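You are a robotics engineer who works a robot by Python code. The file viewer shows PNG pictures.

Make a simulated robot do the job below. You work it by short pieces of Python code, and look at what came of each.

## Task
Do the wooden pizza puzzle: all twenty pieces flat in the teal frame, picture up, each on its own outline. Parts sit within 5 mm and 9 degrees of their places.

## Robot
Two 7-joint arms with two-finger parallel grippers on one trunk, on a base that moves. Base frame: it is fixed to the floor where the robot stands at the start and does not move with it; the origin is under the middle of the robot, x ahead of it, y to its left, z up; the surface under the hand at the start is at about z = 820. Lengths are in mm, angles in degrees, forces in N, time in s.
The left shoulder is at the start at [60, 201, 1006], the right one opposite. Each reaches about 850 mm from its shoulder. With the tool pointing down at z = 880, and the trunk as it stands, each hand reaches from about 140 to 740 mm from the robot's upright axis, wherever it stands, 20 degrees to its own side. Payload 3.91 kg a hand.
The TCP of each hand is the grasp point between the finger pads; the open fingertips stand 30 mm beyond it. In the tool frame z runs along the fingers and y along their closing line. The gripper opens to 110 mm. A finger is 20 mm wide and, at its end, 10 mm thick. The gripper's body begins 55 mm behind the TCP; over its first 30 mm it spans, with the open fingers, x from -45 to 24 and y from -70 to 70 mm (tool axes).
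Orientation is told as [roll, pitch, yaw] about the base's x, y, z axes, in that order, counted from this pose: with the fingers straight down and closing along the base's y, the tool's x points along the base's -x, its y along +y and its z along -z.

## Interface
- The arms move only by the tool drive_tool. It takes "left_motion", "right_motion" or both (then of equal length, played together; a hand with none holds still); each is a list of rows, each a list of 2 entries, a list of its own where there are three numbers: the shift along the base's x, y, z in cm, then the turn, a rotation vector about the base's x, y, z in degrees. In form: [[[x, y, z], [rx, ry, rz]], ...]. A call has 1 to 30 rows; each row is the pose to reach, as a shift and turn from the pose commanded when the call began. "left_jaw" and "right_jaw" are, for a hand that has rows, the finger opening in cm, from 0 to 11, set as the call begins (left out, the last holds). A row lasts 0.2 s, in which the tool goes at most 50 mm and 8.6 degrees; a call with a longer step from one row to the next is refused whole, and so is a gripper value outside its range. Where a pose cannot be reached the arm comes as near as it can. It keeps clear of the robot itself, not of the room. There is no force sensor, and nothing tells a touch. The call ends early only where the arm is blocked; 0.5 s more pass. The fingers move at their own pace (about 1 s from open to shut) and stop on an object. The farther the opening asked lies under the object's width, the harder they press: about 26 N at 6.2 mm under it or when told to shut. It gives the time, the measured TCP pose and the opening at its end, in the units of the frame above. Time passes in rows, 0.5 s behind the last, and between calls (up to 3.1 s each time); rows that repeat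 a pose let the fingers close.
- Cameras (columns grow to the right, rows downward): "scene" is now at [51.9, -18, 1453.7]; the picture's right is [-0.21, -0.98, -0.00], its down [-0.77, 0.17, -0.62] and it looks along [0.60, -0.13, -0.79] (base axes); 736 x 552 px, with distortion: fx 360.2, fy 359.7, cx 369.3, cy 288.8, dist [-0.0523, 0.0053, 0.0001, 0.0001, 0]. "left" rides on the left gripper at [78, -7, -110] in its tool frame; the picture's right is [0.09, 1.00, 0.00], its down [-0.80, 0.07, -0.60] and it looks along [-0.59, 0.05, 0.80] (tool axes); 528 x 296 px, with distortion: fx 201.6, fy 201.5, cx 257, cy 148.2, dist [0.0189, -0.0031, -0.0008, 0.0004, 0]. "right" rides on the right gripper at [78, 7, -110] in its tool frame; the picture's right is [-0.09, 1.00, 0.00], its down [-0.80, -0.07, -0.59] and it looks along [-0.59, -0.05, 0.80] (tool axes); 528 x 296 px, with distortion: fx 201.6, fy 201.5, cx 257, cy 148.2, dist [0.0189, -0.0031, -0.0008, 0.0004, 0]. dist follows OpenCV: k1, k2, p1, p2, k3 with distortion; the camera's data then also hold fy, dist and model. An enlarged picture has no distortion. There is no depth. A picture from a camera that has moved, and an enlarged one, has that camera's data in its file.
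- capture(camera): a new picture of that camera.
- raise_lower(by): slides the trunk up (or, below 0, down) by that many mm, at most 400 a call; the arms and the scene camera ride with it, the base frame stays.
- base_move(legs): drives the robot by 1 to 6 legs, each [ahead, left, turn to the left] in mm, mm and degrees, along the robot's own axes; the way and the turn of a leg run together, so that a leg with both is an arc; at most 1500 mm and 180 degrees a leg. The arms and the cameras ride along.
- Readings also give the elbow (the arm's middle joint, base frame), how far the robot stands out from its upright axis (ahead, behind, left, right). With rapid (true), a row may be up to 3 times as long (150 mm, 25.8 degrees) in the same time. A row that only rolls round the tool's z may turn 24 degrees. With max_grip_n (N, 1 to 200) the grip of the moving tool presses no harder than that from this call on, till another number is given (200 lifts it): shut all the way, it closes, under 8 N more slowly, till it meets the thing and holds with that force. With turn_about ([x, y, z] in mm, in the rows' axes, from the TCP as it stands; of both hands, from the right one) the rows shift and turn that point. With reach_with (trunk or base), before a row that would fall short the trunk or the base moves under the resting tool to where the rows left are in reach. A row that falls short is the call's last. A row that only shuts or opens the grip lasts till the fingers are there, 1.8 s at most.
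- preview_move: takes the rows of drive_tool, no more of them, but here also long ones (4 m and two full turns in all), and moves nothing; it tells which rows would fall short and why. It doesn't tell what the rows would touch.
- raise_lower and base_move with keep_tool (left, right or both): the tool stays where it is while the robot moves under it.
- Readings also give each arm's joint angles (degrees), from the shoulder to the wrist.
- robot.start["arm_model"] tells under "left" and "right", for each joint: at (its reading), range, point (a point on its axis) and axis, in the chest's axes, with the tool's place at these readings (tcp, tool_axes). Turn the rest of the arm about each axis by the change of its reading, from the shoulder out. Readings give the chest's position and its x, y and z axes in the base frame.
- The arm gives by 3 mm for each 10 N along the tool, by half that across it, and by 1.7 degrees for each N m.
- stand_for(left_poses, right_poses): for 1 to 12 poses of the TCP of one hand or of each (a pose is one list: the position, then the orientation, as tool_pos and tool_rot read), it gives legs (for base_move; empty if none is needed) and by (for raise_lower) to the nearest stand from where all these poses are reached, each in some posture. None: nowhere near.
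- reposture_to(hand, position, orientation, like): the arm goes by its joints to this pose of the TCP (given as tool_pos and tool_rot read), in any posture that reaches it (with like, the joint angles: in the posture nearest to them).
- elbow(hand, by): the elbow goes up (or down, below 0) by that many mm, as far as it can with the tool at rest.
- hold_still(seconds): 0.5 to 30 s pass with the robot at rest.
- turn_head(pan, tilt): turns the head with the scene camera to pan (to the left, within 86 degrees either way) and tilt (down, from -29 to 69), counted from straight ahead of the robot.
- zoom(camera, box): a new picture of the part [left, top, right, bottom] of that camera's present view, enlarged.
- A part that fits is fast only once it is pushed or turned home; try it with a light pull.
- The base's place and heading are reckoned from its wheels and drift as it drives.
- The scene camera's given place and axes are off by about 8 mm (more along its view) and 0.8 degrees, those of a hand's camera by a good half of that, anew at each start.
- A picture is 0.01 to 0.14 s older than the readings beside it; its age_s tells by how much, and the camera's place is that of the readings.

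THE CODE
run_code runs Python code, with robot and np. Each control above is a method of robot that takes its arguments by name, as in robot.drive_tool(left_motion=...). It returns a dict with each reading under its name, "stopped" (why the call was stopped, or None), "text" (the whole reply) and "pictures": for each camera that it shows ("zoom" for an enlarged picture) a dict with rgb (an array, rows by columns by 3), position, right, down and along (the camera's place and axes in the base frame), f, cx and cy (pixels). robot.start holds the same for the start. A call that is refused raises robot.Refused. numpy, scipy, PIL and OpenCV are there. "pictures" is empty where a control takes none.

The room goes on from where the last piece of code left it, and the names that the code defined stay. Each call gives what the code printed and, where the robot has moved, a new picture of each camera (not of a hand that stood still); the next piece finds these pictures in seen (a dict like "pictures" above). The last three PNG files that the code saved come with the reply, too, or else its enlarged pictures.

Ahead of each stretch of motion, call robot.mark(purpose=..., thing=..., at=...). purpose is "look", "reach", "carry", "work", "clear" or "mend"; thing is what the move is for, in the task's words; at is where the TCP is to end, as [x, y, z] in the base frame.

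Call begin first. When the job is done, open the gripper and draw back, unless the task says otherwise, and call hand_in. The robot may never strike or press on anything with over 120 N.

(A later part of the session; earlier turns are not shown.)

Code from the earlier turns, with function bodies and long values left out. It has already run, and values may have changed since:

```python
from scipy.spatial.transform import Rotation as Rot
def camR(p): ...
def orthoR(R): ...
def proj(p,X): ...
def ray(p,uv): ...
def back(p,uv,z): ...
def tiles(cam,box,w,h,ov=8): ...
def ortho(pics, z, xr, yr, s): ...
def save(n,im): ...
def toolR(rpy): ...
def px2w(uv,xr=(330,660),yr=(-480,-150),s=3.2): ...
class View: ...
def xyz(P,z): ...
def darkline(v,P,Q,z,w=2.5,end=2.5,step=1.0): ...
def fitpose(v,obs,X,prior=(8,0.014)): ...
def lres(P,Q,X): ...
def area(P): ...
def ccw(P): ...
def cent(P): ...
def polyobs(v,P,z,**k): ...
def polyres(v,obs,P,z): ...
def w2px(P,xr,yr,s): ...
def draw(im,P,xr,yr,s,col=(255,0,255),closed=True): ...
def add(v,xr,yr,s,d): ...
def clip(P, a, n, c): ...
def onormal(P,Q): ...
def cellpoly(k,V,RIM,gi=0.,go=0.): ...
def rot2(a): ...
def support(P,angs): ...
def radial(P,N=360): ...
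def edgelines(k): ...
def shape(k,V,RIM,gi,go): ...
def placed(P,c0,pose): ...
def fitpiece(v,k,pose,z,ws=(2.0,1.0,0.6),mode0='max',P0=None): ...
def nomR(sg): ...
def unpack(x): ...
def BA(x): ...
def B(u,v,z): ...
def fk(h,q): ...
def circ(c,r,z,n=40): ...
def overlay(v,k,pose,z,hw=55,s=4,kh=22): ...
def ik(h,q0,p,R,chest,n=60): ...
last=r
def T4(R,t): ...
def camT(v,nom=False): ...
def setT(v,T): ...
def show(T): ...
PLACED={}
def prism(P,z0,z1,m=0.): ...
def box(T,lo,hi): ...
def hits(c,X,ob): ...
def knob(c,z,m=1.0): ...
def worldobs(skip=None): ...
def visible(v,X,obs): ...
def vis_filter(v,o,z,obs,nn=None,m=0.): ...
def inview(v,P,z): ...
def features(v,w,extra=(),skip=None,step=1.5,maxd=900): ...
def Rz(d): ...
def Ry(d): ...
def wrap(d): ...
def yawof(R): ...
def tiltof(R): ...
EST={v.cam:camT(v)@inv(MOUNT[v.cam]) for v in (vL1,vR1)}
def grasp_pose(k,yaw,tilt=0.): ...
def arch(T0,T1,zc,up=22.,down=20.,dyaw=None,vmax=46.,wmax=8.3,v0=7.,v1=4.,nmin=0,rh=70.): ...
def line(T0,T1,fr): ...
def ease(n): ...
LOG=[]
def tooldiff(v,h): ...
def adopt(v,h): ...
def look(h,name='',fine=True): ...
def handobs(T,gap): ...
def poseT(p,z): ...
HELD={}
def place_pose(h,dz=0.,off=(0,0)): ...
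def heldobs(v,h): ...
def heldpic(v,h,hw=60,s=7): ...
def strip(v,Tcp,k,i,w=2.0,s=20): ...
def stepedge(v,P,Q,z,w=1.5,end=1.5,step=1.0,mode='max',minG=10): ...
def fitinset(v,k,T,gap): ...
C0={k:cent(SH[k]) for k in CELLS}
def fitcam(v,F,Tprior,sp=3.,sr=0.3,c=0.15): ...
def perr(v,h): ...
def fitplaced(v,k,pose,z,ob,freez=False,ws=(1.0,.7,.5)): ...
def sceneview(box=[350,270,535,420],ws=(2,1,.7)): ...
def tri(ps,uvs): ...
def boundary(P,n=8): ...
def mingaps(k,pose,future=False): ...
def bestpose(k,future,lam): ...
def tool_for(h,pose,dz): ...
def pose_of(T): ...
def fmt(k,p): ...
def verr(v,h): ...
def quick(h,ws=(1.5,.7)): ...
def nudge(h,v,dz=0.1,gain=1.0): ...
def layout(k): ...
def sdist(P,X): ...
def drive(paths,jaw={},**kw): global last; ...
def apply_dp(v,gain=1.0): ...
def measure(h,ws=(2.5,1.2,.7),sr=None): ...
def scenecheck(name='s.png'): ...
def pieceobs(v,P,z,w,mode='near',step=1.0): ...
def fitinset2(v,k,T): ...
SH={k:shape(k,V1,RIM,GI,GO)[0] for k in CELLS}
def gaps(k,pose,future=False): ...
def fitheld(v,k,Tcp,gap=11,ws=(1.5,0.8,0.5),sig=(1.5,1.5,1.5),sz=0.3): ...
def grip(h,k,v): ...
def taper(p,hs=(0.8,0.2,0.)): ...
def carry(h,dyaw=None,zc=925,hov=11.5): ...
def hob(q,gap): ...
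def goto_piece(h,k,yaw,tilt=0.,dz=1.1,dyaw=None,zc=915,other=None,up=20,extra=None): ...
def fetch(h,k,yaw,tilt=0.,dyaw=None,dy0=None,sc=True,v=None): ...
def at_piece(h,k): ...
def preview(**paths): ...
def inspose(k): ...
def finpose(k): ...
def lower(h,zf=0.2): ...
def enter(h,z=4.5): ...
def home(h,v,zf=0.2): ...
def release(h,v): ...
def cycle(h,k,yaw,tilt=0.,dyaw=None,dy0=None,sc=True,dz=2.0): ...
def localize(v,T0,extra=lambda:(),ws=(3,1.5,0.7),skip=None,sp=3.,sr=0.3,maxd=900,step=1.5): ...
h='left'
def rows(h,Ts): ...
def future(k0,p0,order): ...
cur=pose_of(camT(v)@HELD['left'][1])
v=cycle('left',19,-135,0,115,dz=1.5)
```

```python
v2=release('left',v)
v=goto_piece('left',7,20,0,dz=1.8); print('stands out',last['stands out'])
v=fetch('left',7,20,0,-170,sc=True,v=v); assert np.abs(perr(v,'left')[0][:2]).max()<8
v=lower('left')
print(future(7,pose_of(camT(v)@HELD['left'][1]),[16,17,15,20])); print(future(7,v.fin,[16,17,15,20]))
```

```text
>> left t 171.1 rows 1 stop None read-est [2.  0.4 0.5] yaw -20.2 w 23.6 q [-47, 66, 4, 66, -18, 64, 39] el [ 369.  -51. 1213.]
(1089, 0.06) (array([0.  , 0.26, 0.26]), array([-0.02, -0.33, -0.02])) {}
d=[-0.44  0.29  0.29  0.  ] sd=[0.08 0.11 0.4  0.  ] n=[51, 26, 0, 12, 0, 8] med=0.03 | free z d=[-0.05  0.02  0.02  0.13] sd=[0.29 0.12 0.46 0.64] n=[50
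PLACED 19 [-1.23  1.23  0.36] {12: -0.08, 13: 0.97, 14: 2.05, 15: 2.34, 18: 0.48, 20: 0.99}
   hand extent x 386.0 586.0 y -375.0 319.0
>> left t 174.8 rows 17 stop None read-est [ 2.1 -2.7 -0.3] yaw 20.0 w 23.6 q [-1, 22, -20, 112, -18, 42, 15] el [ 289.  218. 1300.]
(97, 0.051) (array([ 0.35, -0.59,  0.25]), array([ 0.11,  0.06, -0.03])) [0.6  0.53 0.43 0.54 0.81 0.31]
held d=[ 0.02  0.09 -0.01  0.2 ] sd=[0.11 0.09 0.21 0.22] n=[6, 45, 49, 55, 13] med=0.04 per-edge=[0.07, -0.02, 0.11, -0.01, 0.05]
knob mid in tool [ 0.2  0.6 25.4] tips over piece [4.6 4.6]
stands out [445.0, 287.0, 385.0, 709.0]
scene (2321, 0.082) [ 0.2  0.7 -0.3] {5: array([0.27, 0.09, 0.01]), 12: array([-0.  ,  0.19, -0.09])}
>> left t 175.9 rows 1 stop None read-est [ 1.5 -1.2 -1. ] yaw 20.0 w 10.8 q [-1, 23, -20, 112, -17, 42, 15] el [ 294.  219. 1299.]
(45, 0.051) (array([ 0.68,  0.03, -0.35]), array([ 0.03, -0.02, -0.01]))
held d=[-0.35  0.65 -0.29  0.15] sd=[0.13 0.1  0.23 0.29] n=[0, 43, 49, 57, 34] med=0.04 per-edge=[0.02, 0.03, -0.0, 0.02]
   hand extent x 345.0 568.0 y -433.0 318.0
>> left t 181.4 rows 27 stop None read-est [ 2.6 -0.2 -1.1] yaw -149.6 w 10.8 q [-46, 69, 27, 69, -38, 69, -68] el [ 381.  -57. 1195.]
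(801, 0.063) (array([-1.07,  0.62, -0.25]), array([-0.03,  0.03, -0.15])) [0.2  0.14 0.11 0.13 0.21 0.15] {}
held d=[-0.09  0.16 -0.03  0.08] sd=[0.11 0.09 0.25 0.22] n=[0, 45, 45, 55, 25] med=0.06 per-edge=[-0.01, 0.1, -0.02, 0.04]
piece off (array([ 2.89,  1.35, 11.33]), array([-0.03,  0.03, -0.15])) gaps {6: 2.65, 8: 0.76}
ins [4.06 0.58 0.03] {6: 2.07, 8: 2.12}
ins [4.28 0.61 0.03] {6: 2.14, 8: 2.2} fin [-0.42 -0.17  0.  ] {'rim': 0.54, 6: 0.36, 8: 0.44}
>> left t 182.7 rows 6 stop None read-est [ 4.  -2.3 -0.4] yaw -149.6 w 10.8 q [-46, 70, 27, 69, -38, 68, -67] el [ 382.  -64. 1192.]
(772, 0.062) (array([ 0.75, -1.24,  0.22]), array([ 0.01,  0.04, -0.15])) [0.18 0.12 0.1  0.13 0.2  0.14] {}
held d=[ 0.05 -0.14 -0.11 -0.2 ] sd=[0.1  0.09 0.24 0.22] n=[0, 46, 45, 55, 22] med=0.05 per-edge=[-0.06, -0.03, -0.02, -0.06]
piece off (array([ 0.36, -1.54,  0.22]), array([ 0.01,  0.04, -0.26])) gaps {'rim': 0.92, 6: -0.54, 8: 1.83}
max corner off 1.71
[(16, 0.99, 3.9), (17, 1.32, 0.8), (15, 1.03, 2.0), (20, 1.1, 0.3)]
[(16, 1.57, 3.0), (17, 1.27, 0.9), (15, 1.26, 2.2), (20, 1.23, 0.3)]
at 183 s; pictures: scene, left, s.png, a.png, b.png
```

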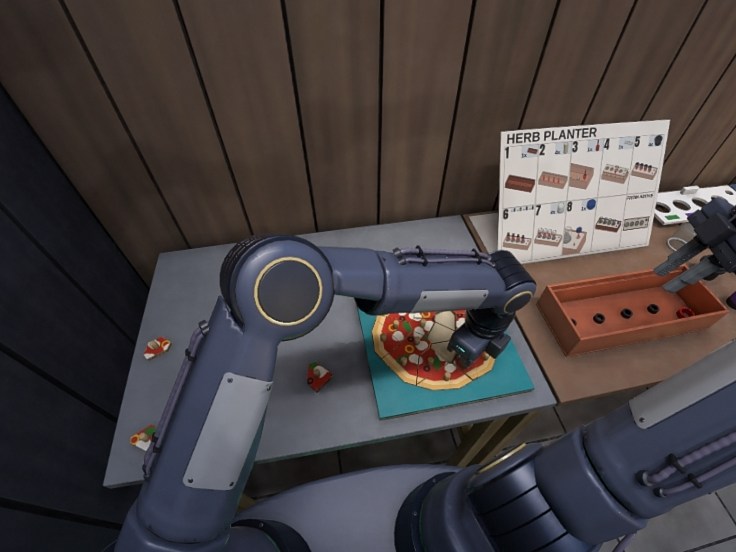

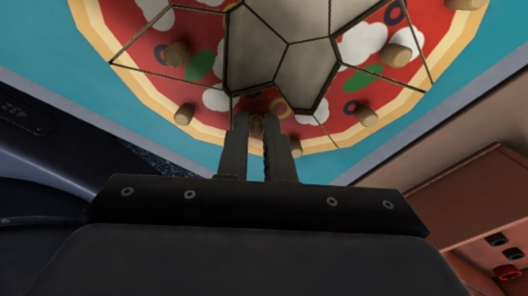

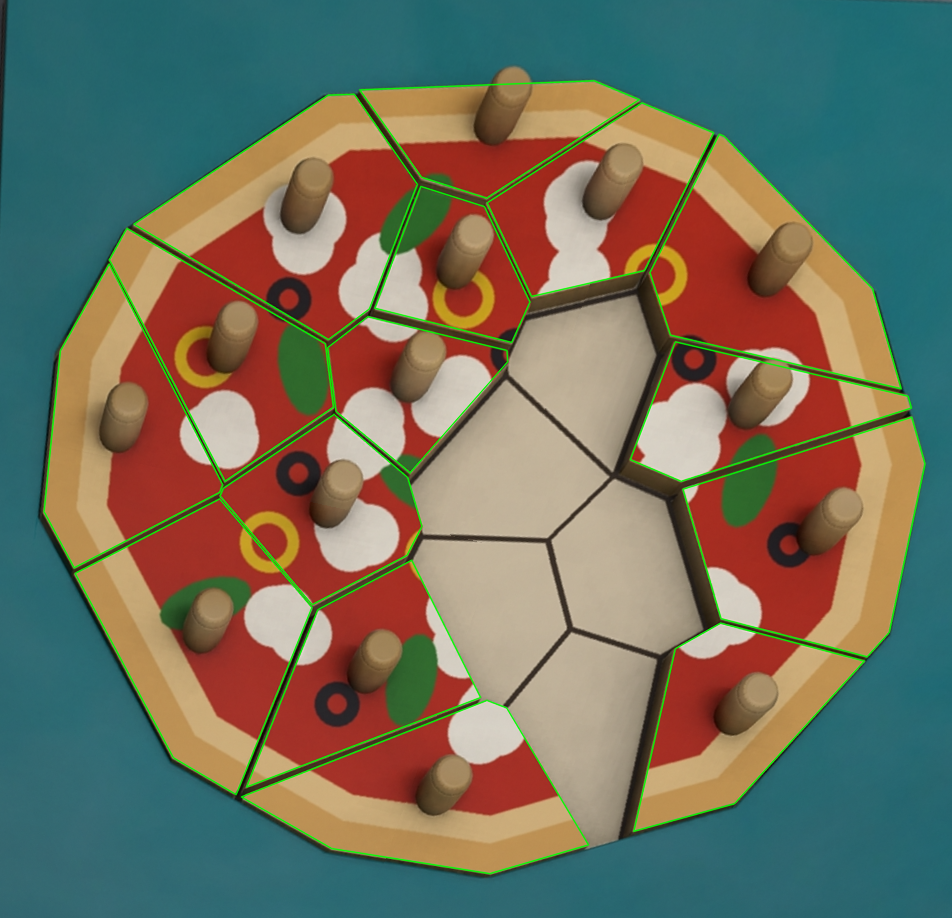

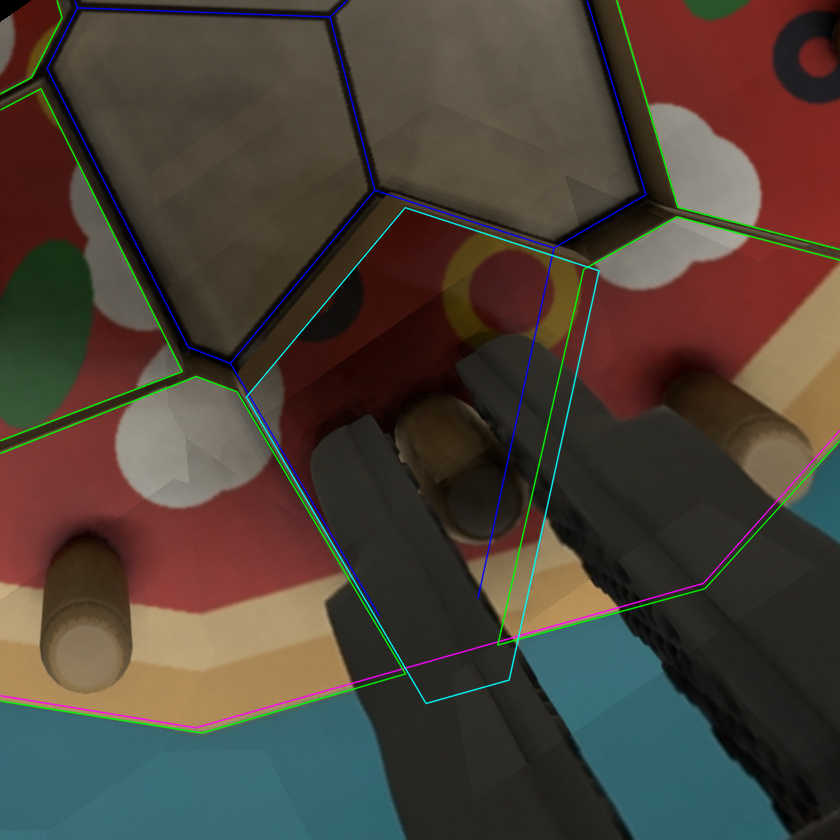

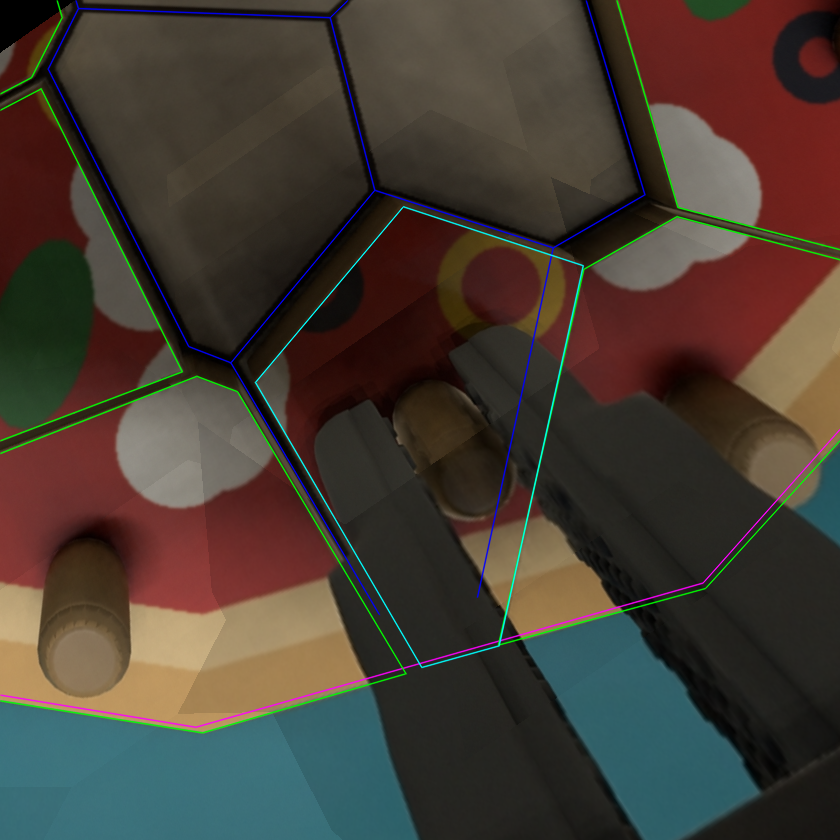

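```python
v=nudge('left',v,dz=0.4,gain=0.85); save('b.png',heldpic(v,'left'))
print(future(7,pose_of(camT(v)@HELD['left'][1]),[16,17,15,20]))
```

```text
>> left t 183.5 rows 2 stop None read-est [ 2.3 -2.5  0.3] yaw -149.1 w 10.8 q [-46, 70, 27, 70, -38, 68, -66] el [ 380.  -64. 1194.]
(757, 0.057) (array([-0.54,  0.06, -0.09]), array([ 0.  , -0.03,  0.3 ])) [0.18 0.13 0.1  0.13 0.2  0.15] {}
held d=[-0.05  0.1  -0.02  0.22] sd=[0.11 0.1  0.22 0.23] n=[0, 47, 46, 54, 25] med=0.07 per-edge=[0.05, 0.08, 0.02, 0.1]
piece off (array([-0.89, -0.22,  0.51]), array([0.01, 0.01, 0.24])) gaps {'rim': 0.04, 6: 0.28, 8: 0.31}
max corner off 0.57
[(16, 1.81, 2.9), (17, 1.26, 0.8), (15, 1.24, 2.2), (20, 1.24, 0.3)]
at 184 s; pictures: scene, b.png
```

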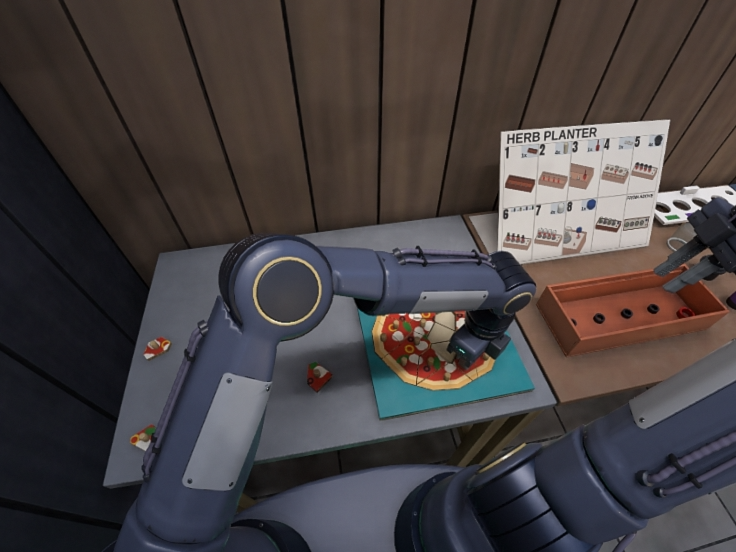

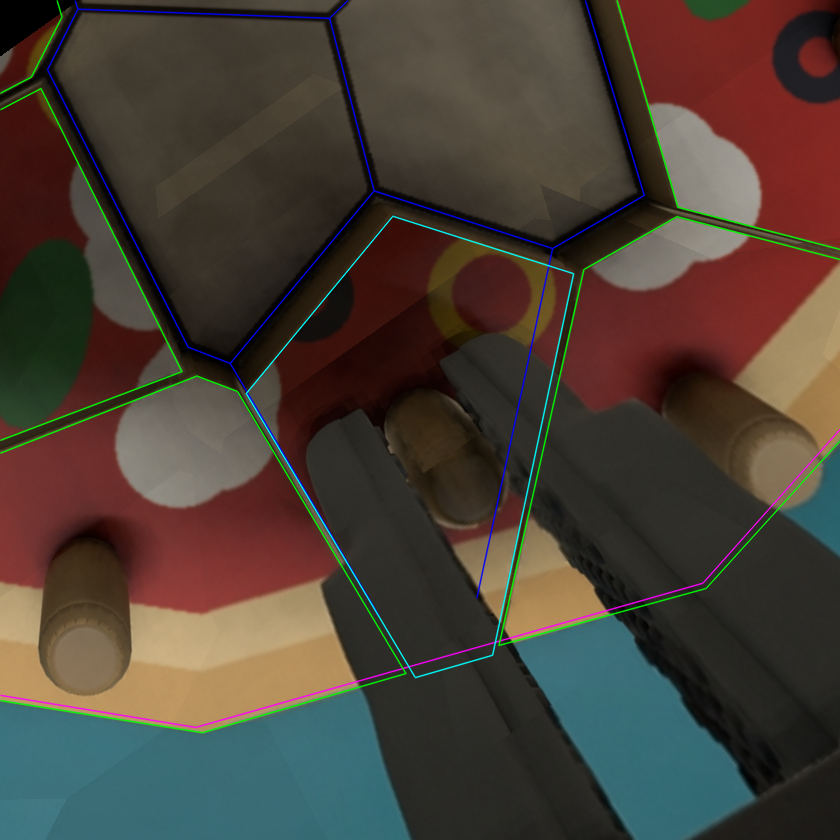

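```python
v2=release('left',v)
v=goto_piece('left',16,-20,0,dz=1.5); print('stands out',last['stands out'])
v=fetch('left',16,-20,0,85,sc=True,v=v); assert np.abs(perr(v,'left')[0][:2]).max()<8
v=enter('left')
if v.ok:
    v=home('left',v)
    print(future(16,pose_of(camT(v)@HELD['left'][1]),[17,15,20])); print(future(16,v.fin,[17,15,20]))
```

```text
>> left t 184.3 rows 1 stop None read-est [ 2.8 -2.3  0.6] yaw -149.1 w 24.2 q [-46, 70, 27, 70, -38, 68, -66] el [ 380.  -64. 1194.]
(775, 0.058) (array([-0.04,  0.33,  0.23]), array([0.04, 0.05, 0.01])) {}
d=[ 0.16  0.37 -0.08 -0.  ] sd=[0.08 0.07 0.2  0.  ] n=[5, 46, 51, 53, 4] med=0.06 | free z d=[-0.15 -0.26  0.11 -0.66] sd=[0.13 0.18 0.2  0.44] n=[5,
PLACED 7 [-0.73  0.15  0.17] {'rim': 0.31, 6: 0.82, 8: 0.05, 16: 1.7, 17: 1.29}
   hand extent x 341.0 659.0 y -434.0 315.0
>> left t 188.8 rows 21 stop None read-est [ 2.2 -0.3  0.3] yaw -20.3 w 24.2 q [8, 34, -8, 92, -20, 52, -22] el [ 348.  233. 1265.]
(49, 0.039) (array([ 2.36,  1.15, -0.85]), array([ 0.09, -0.03, -0.01])) [0.66 0.79 0.77 0.98 0.99 0.86]
held d=[-0.01 -0.03 -0.03  0.05] sd=[0.07 0.12 0.3  0.21] n=[24, 56, 0, 20, 21, 24] med=0.03 per-edge=[0.03, -0.02, 0.03, -0.02, -0.13]
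knob mid in tool [ 1.9 -1.9 24.1] tips over piece [3.1 3.2]
stands out [538.0, 287.0, 390.0, 709.0]
scene (2417, 0.087) [ 0.5  0.9 -0.1] {6: array([-0.08, -0.18,  0.13]), 7: array([-0.19, -0.02, -0.02]), 10: array([-0.22, -0.01,  0.08]), 12: array([-0.05,  0.16, -0.03])}
>> left t 189.8 rows 1 stop None read-est [-0.5 -1.   1.3] yaw -20.3 w 10.6 q [8, 33, -8, 92, -20, 51, -22] el [ 344.  235. 1260.]
(0, 9) (array([0., 0., 0.]), array([0., 0., 0.]))
held d=[-1.59  1.12 -0.04  0.11] sd=[0.07 0.14 0.29 0.25] n=[23, 70, 6, 7, 8, 39] med=0.04 per-edge=[0.02, -0.04, 0.06, 0.0, -0.03, 0.02]
   hand extent x 394.0 661.0 y -467.0 316.0
>> left t 194.2 rows 21 stop None read-est [ 0.4 -3.6  0.1] yaw 65.1 w 10.6 q [-63, 71, -13, 58, 2, 68, 121] el [ 308. -118. 1207.]
(972, 0.06) (array([-2.73, -0.53,  0.19]), array([-0.02,  0.19, -0.09])) [0.16 0.2  0.13 0.24 0.14 0.11] {}
held d=[ 0.08  0.1   0.05 -0.02] sd=[0.07 0.12 0.26 0.21] n=[24, 64, 0, 7, 8, 38] med=0.04 per-edge=[-0.03, -0.04, -0.0, -0.03, 0.05]
piece off (array([-1.9 ,  2.32, 11.67]), array([-0.02,  0.19,  0.12])) gaps {5: 3.39, 6: 1.04, 7: -0.79}
ins [0.86 2.77 0.16] {4: 1.76, 5: 3.02, 7: 1.7}
ins [0.89 2.83 0.23] {4: 1.74, 5: 3.04, 7: 1.74}
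>> left t 195.3 rows 5 stop None read-est [ 3.2 -2.5 -0.3] yaw 65.1 w 10.6 q [-63, 72, -13, 58, 2, 67, 121] el [ 308. -119. 1203.]
(908, 0.059) (array([0.29, 0.85, 0.26]), array([ 0.03,  0.19, -0.14])) [0.18 0.19 0.12 0.23 0.15 0.12] {}
held d=[-0.01  0.03  0.06 -0.04] sd=[0.07 0.12 0.26 0.21] n=[24, 64, 0, 7, 8, 38] med=0.04 per-edge=[-0.02, -0.03, -0.0, -0.04, 0.04]
piece off (array([1.06, 3.72, 4.71]), array([0.03, 0.19, 0.15])) gaps {4: 1.94, 7: 1.52}
entered True
fin [-0.8  -0.67 -0.11] {4: 1.94, 5: 0.32, 6: 0.48, 7: 1.01}
>> left t 196.5 rows 4 stop None read-est [ 2.  -2.9  0.3] yaw 65.1 w 10.6 q [-63, 73, -13, 58, 2, 67, 122] el [ 305. -123. 1200.]
(851, 0.051) (array([ 0.04, -0.06,  0.18]), array([-0.03, -0.26,  0.21])) [0.18 0.2  0.13 0.25 0.14 0.12] {5: array([ 0.11, -0.36,  0.18])}
held d=[-0.04 -0.01  0.08  0.  ] sd=[0.07 0.12 0.26 0.21] n=[24, 63, 0, 7, 8, 37] med=0.04 per-edge=[-0.01, -0.02, 0.01, 0.0, -0.01]
piece off (array([-0.64, -0.76,  0.38]), array([-0.03, -0.26,  0.18])) gaps {4: 1.73, 5: 0.37, 6: 0.52, 7: 1.24}
max corner off 0.33
[(17, 1.21, 1.0), (15, 1.24, 2.2), (20, 1.18, 0.3)]
[(17, 1.19, 1.0), (15, 1.26, 2.2), (20, 1.2, 0.3)]
at 197 s; pictures: scene, left, s.png, a.png, b.png
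```

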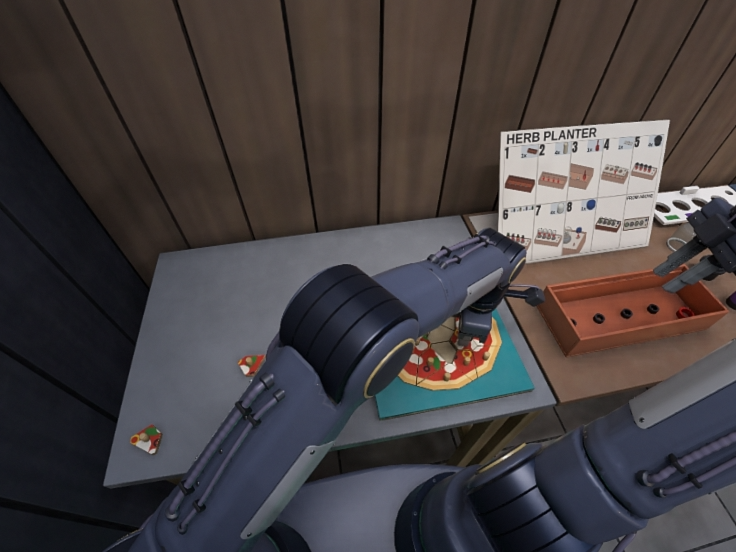

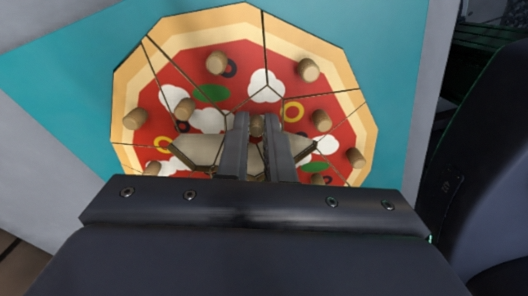

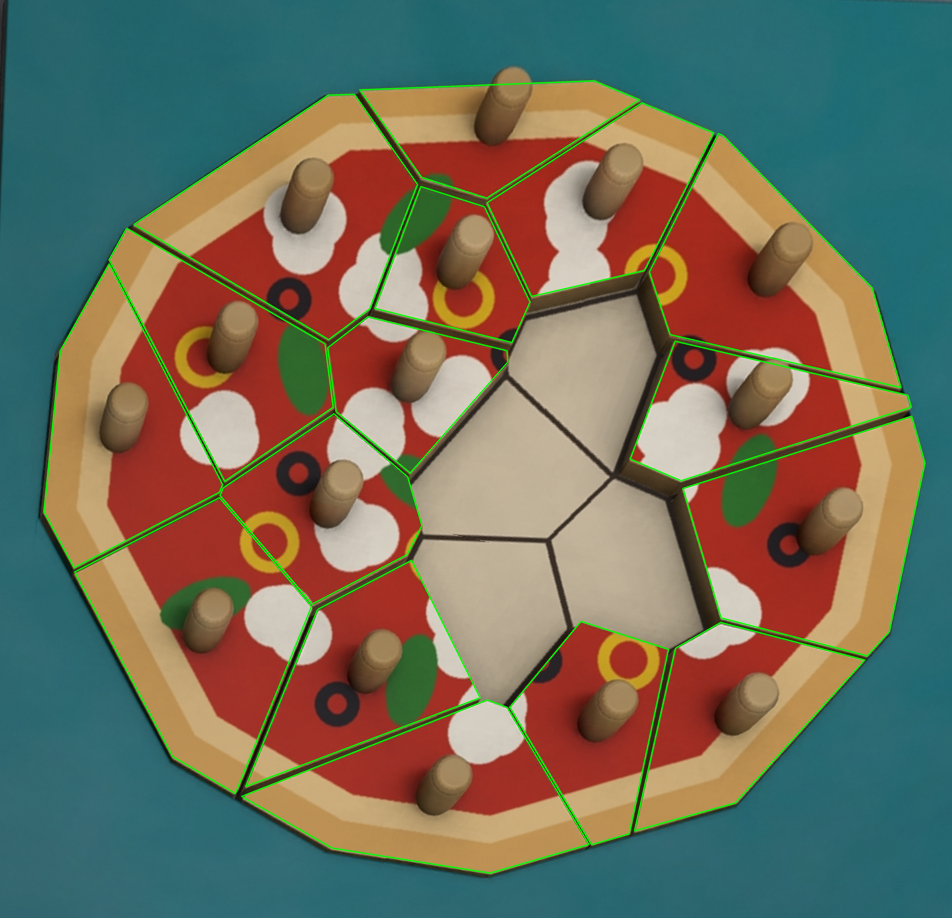

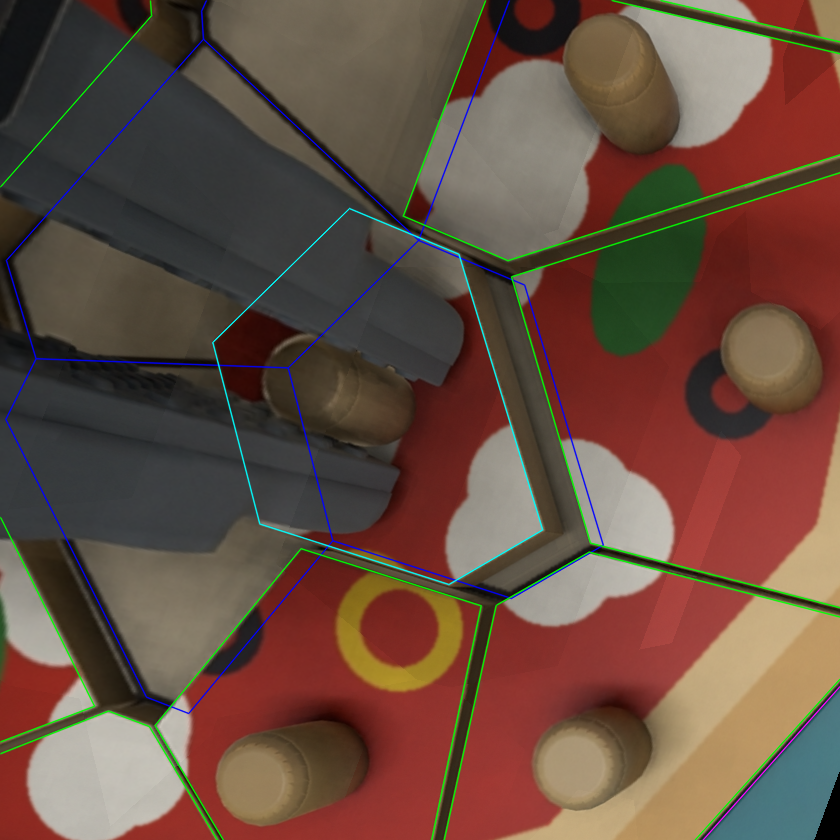

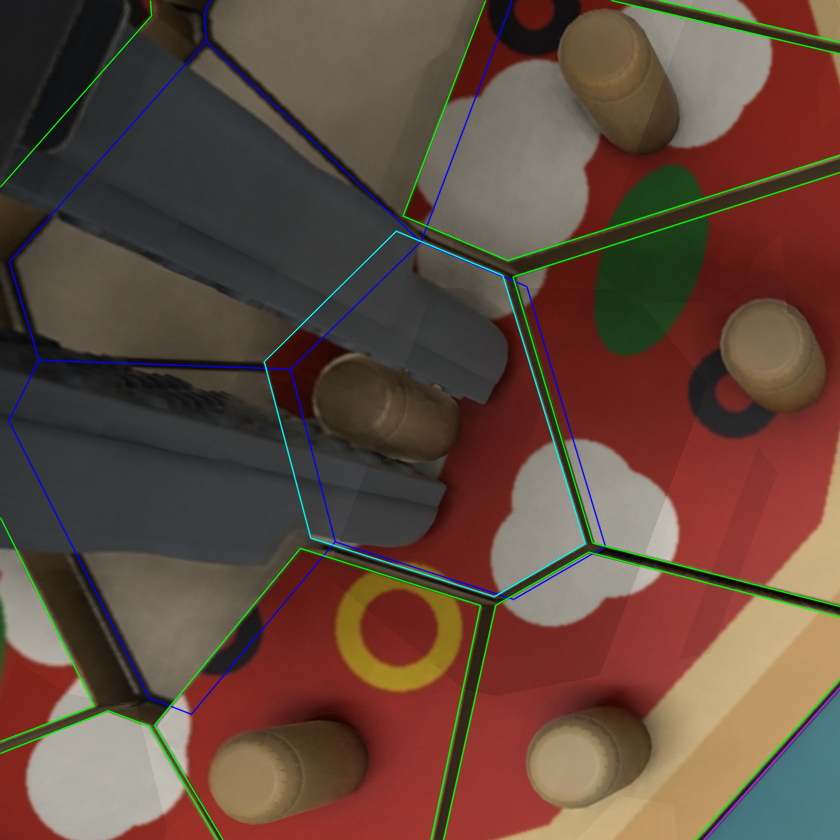

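```python
def centre(h,v,tol=0.7):
    k,Tcp=HELD[h]; ins=inspose(k); cur=pose_of(camT(v)@Tcp)
    off=np.linalg.norm(placed(SH[k],C0[k],cur)-placed(SH[k],C0[k],ins),axis=1).max(); print('off entry',off.round(2))
    if off<tol: return v
    T=tool_for(h,ins,10.2); drive({h:line(EST[h],T,[.8,1])}); v=measure(h,(2.5,1.2,.7)); save('a.png',heldpic(v,h)); return v
def enter(h,z=4.5,hs=(9.4,7.)):
    k,Tcp=HELD[h]; ins=inspose(k); print('ins',fmt(k,ins),mingaps(k,ins))
    drive({h:[tool_for(h,ins,q) for q in hs+(z+.5,z)]})
    v=measure(h,(2.5,1.2,.7)); save('a.png',heldpic(v,h)); v.ok=perr(v,h)[0][2]<z+1.3; print('entered',v.ok); return v
v2=release('left',v)
v=goto_piece('left',17,15,0,dz=1.3); print('stands out',last['stands out'])
v=fetch('left',17,15,0,-29,sc=True,v=v); assert np.abs(perr(v,'left')[0][:2]).max()<8
v=centre('left',v)
```

```text
>> left t 197.3 rows 1 stop None read-est [ 2.1 -2.7  0.4] yaw 65.1 w 23.9 q [-63, 73, -13, 58, 2, 67, 122] el [ 309. -123. 1199.]
(885, 0.052) (array([0.13, 0.22, 0.23]), array([ 0.04,  0.06, -0.  ])) {}
d=[0.07 0.21 0.08 0.  ] sd=[0.08 0.06 0.3  0.  ] n=[24, 58, 0, 24, 22, 21] med=0.02 | free z d=[-0.01 -0.03 -0.    0.06] sd=[0.09 0.17 0.3  0.32] n=[24
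PLACED 16 [-0.57 -0.54  0.26] {4: 1.76, 5: 0.62, 6: 0.67, 7: 1.26, 15: 2.18, 17: 1.32, 20: 1.71}
   hand extent x 291.0 548.0 y -471.0 312.0
>> left t 201.4 rows 19 stop None read-est [ 2.1 -2.6 -0.2] yaw 15.1 w 23.9 q [-10, 11, -33, 130, -22, 36, 10] el [ 223.  217. 1320.]
(67, 0.026) (array([ 1.84, -1.22, -0.55]), array([-0.26, -0.11,  0.12])) [0.62 0.51 0.71 0.46 0.91 0.33]
held d=[-0.02 -0.05 -0.22  0.08] sd=[0.13 0.08 0.27 0.22] n=[6, 43, 5, 40, 0, 41] med=0.03 per-edge=[-0.04, 0.02, 0.02, 0.02, 0.04]
knob mid in tool [ 1.5  1.7 24.2] tips over piece [3.3 3.2]
stands out [355.0, 287.0, 379.0, 709.0]
scene (2384, 0.092) [-0.   1.1 -0.9] {5: array([ 0.23, -0.15,  0.06]), 6: array([-0.02, -0.23,  0.04]), 7: array([-0.23, -0.19, -0.12]), 16: array([ 0.03, -0.19,  0.02])}
>> left t 202.7 rows 1 stop None read-est [ 2.  -1.2  1.5] yaw 15.1 w 10.8 q [-10, 11, -33, 130, -22, 36, 10] el [ 223.  217. 1320.]
(28, 0.034) (array([0.15, 0.03, 0.1 ]), array([-0.  , -0.02,  0.02]))
held d=[-0.   -1.84  0.1   0.19] sd=[0.15 0.09 0.31 0.28] n=[6, 58, 0, 20, 0, 56] med=0.03 per-edge=[-0.04, 0.03, 0.01, 0.03]
   hand extent x 293.0 523.0 y -401.0 311.0
>> left t 206.9 rows 20 stop None read-est [ 0.4 -1.5  0.1] yaw -13.6 w 10.8 q [-56, 64, 1, 70, -13, 63, 50] el [ 332.  -73. 1230.]
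(1108, 0.061) (array([-2.33,  0.22,  0.07]), array([ 0.34,  0.32, -0.  ])) [0.17 0.17 0.09 0.12 0.17 0.13] {}
held d=[ 0.03 -0.01 -0.04  0.04] sd=[0.12 0.08 0.27 0.21] n=[6, 58, 1, 18, 0, 60] med=0.03 per-edge=[-0.04, 0.02, 0.01, 0.03]
piece off (array([-1.58,  0.41, 11.62]), array([0.35, 0.32, 0.23])) gaps {7: 0.52, 8: -0.29, 9: 0.38, 16: 2.28, 18: 1.96}
ins [0.9  0.01 0.26] {7: 1.79, 8: 2.18, 9: 1.85, 16: 1.27, 18: 1.22}
off entry 2.48
>> left t 207.6 rows 2 stop None read-est [ 2.2 -0.5  0.9] yaw -13.5 w 10.8 q [-55, 64, 1, 70, -13, 62, 50] el [ 334.  -68. 1232.]
(1162, 0.06) (array([0.18, 0.6 , 0.91]), array([-0.17,  0.03,  0.03])) [0.16 0.16 0.09 0.11 0.16 0.12] {}
held d=[-0.01  0.   -0.02  0.02] sd=[0.12 0.08 0.28 0.21] n=[6, 58, 1, 16, 0, 59] med=0.03 per-edge=[-0.04, 0.02, 0.01, 0.02]
piece off (array([ 1.02,  0.51, 11.13]), array([-0.17,  0.03,  0.24])) gaps {7: 2.34, 8: 2.17, 9: 1.47, 16: 1.74, 18: 0.7}
at 208 s; pictures: scene, left, s.png, a.png
```

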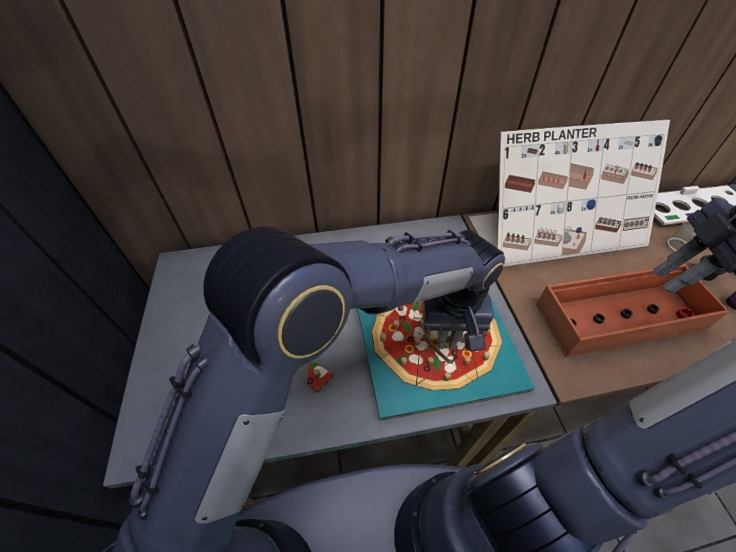

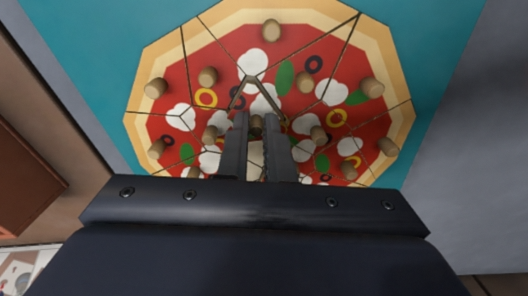

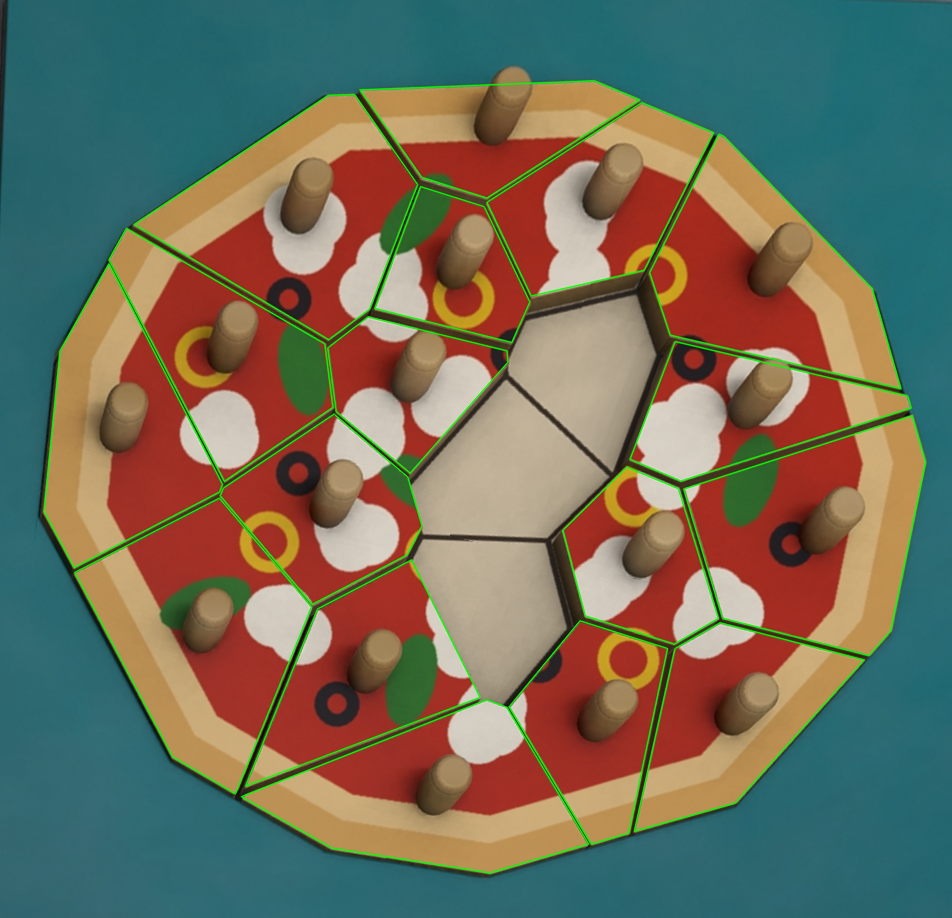

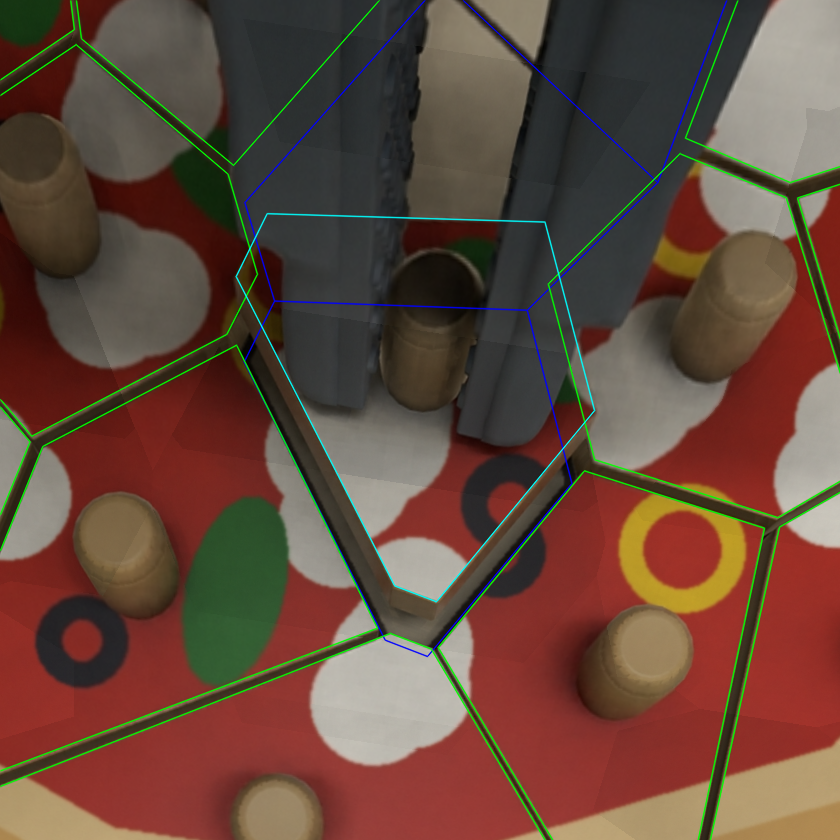

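```python
def shrink(h,f=0.35):
    _,Te,Tt,_=LOG[-1]; EST[h][:3,3]-=f*(Tt[:3,3]-Te[:3,3])
shrink('left')
v=enter('left')
if v.ok:
    v=home('left',v)
    print(future(17,pose_of(camT(v)@HELD['left'][1]),[15,20])); print(future(17,v.fin,[15,20]))
```

```text
ins [ 0.82 -0.02  0.22] {7: 1.81, 8: 2.16, 9: 1.86, 16: 1.27, 18: 1.27}
>> left t 208.6 rows 4 stop None read-est [ 2.7 -2.6 -0. ] yaw -13.5 w 10.8 q [-55, 65, 0, 70, -13, 62, 50] el [ 334.  -76. 1228.]
(1107, 0.055) (array([ 0.22, -0.28,  0.49]), array([-0.16, -0.  , -0.01])) [0.16 0.16 0.09 0.11 0.17 0.13] {}
held d=[-0.   -0.01 -0.02 -0.  ] sd=[0.12 0.08 0.28 0.21] n=[6, 58, 2, 16, 0, 59] med=0.03 per-edge=[-0.04, 0.02, 0.0, 0.03]
piece off (array([ 1.04, -0.4 ,  4.98]), array([-0.16, -0.  ,  0.2 ])) gaps {7: 1.69, 8: 2.49, 9: 2.28, 16: 0.87, 18: 1.48}
entered True
fin [-0.85 -0.02  0.01] {7: 0.74, 8: 0.55, 9: 1.16, 16: 1.66, 18: 2.01}
>> left t 209.5 rows 4 stop None read-est [ 4.  -1.8  0.6] yaw -14.1 w 10.8 q [-56, 65, 0, 70, -13, 62, 50] el [ 335.  -75. 1225.]
(1029, 0.048) (array([ 0.2 , -0.59,  0.05]), array([ 0.34, -0.1 , -0.3 ])) [0.16 0.16 0.09 0.11 0.19 0.13] {}
held d=[ 0.    0.01  0.02 -0.03] sd=[0.12 0.08 0.28 0.21] n=[6, 59, 0, 17, 0, 59] med=0.02 per-edge=[-0.05, 0.01, -0.01, 0.02]
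piece off (array([-0.59, -0.39,  0.22]), array([ 0.34, -0.1 , -0.27])) gaps {7: 0.59, 8: 0.86, 9: 1.69, 16: 1.17, 18: 2.26}
max corner off 0.6
[(15, 1.23, 2.0), (20, 1.05, 0.3)]
[(15, 1.23, 2.0), (20, 1.15, 0.4)]
at 209 s; pictures: scene, left, a.png, b.png
```

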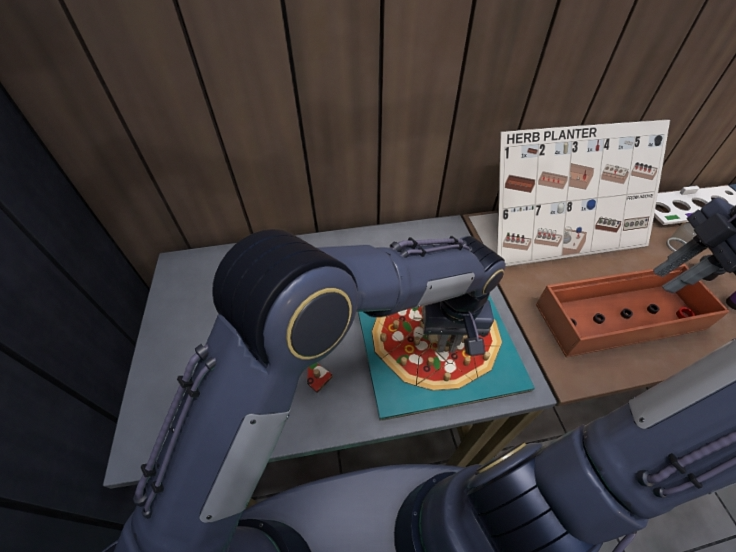

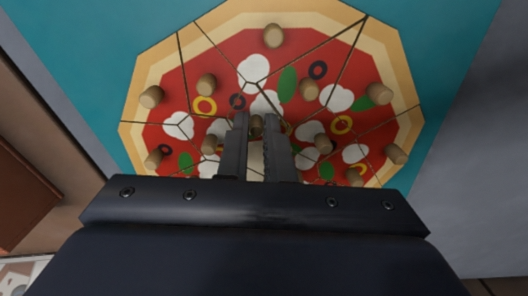

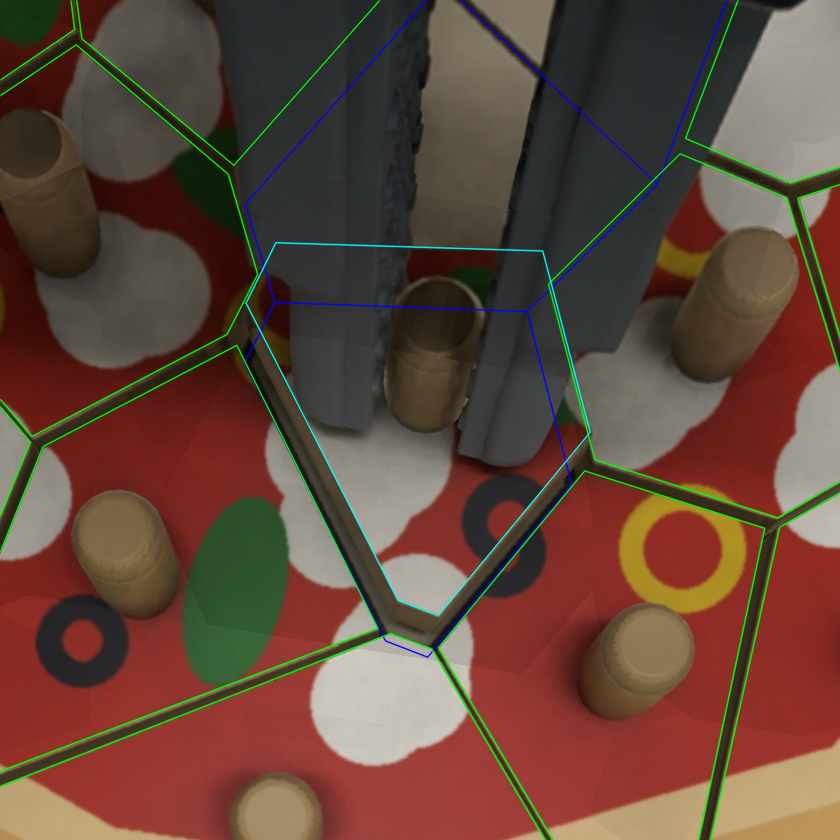

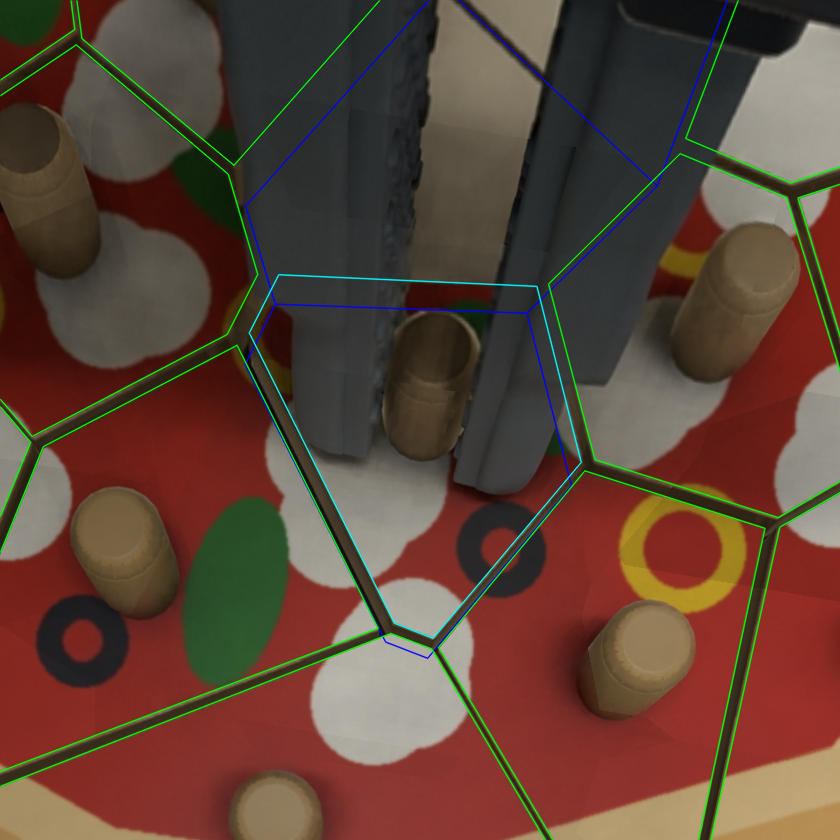

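```python
v2=release('left',v)
v=goto_piece('left',15,-5,0,dz=1.3)
v=fetch('left',15,-5,0,-102,sc=True,v=v); assert np.abs(perr(v,'left')[0][:2]).max()<8
v1=v; v=centre('left',v)
```

```text
>> left t 210.2 rows 1 stop None read-est [ 2.5 -1.6 -1.2] yaw -14.1 w 24.0 q [-56, 65, 0, 70, -13, 62, 50] el [ 334.  -75. 1224.]
(1018, 0.048) (array([-0.08,  0.26, -0.93]), array([ 0.05,  0.03, -0.01])) {}
d=[-0.16 -0.04  0.04 -0.  ] sd=[0.06 0.1  0.34 0.  ] n=[6, 42, 0, 40, 0, 49] med=0.02 | free z d=[ 0.02 -0.    0.01 -0.03] sd=[0.18 0.1  0.35 0.33] n=[6,
PLACED 17 [-0.75 -0.44 -0.23] {7: 0.49, 8: 0.74, 9: 1.63, 16: 1.17, 18: 2.36, 20: 1.65}
   hand extent x 344.0 570.0 y -402.0 124.0
>> left t 213.3 rows 14 stop None read-est [ 4.1 -2.   1.3] yaw -5.1 w 24.0 q [-22, 32, -12, 113, -20, 42, 22] el [ 324.  148. 1300.]
(113, 0.05) (array([ 1.49,  0.07, -0.55]), array([-0.22, -0.27,  0.  ])) [0.56 0.46 0.48 0.55 0.67 0.42]
held d=[ 0.02 -0.01  0.04 -0.  ] sd=[0.09 0.13 0.48 0.23] n=[20, 2, 27, 21, 2, 31] med=0.03 per-edge=[0.01, -0.02, 0.02, -0.02]
knob mid in tool [ 1.5  0.  24.2] tips over piece [3.3 3.2]
scene (2298, 0.109) [ 0.  -0.1 -1.6] {6: array([-0.27, -0.12,  0.05]), 13: array([-0.09, -0.17,  0.05])}
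>> left t 214.5 rows 1 stop None read-est [ 1.9 -0.8  1.2] yaw -5.1 w 11.0 q [-22, 32, -12, 113, -20, 42, 23] el [ 324.  147. 1299.]
(79, 0.033) (array([ 0.7 , -0.24,  0.32]), array([-0.01, -0.06,  0.03]))
held d=[-0.13 -0.01 -0.04 -0.01] sd=[0.08 0.18 0.38 0.47] n=[0, 0, 46, 21, 2, 45] med=0.02 per-edge=[0.0, -0.01, -0.01]
   hand extent x 401.0 601.0 y -420.0 124.0
>> left t 218.4 rows 19 stop None read-est [ 1.  -1.4 -0.4] yaw -106.9 w 11.0 q [-45, 76, 18, 48, -30, 76, -43] el [ 393.  -76. 1163.]
(1183, 0.088) (array([-2.62, -0.57,  0.4 ]), array([0.03, 0.21, 0.18])) [0.15 0.19 0.11 0.22 0.12 0.12] {}
held d=[ 0.02  0.01 -0.01  0.  ] sd=[0.07 0.12 0.3  0.28] n=[0, 0, 14, 21, 2, 45] med=0.01 per-edge=[0.0, -0.02, 0.0]
piece off (array([-4.64,  0.05, 11.91]), array([0.03, 0.21, 0.07])) gaps {3: 1.85, 4: -0.22, 14: 2.82, 16: -1.18, 19: 1.77}
ins [-1.91  0.59 -0.1 ] {2: 3.43, 3: 1.51, 4: 1.32, 14: 1.2, 16: 1.19, 19: 1.4}
off entry 2.87
>> left t 219.1 rows 2 stop None read-est [ 2.5 -0.9 -0.9] yaw -107.4 w 11.0 q [-45, 76, 18, 48, -30, 76, -43] el [ 393.  -77. 1162.]
(1175, 0.076) (array([-0.09,  0.01, -0.95]), array([-0.01, -0.18, -0.31])) [0.14 0.18 0.1  0.21 0.12 0.11] {}
held d=[-0.    0.   -0.    0.01] sd=[0.08 0.12 0.3  0.28] n=[0, 0, 15, 22, 2, 45] med=0.02 per-edge=[0.0, -0.03, 0.01]
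piece off (array([-1.87,  0.6 ,  9.26]), array([-0.01, -0.18, -0.42])) gaps {2: 3.44, 3: 1.41, 4: 1.28, 14: 1.17, 16: 1.31, 19: 1.42}
at 219 s; pictures: scene, left, s.png, a.png
```

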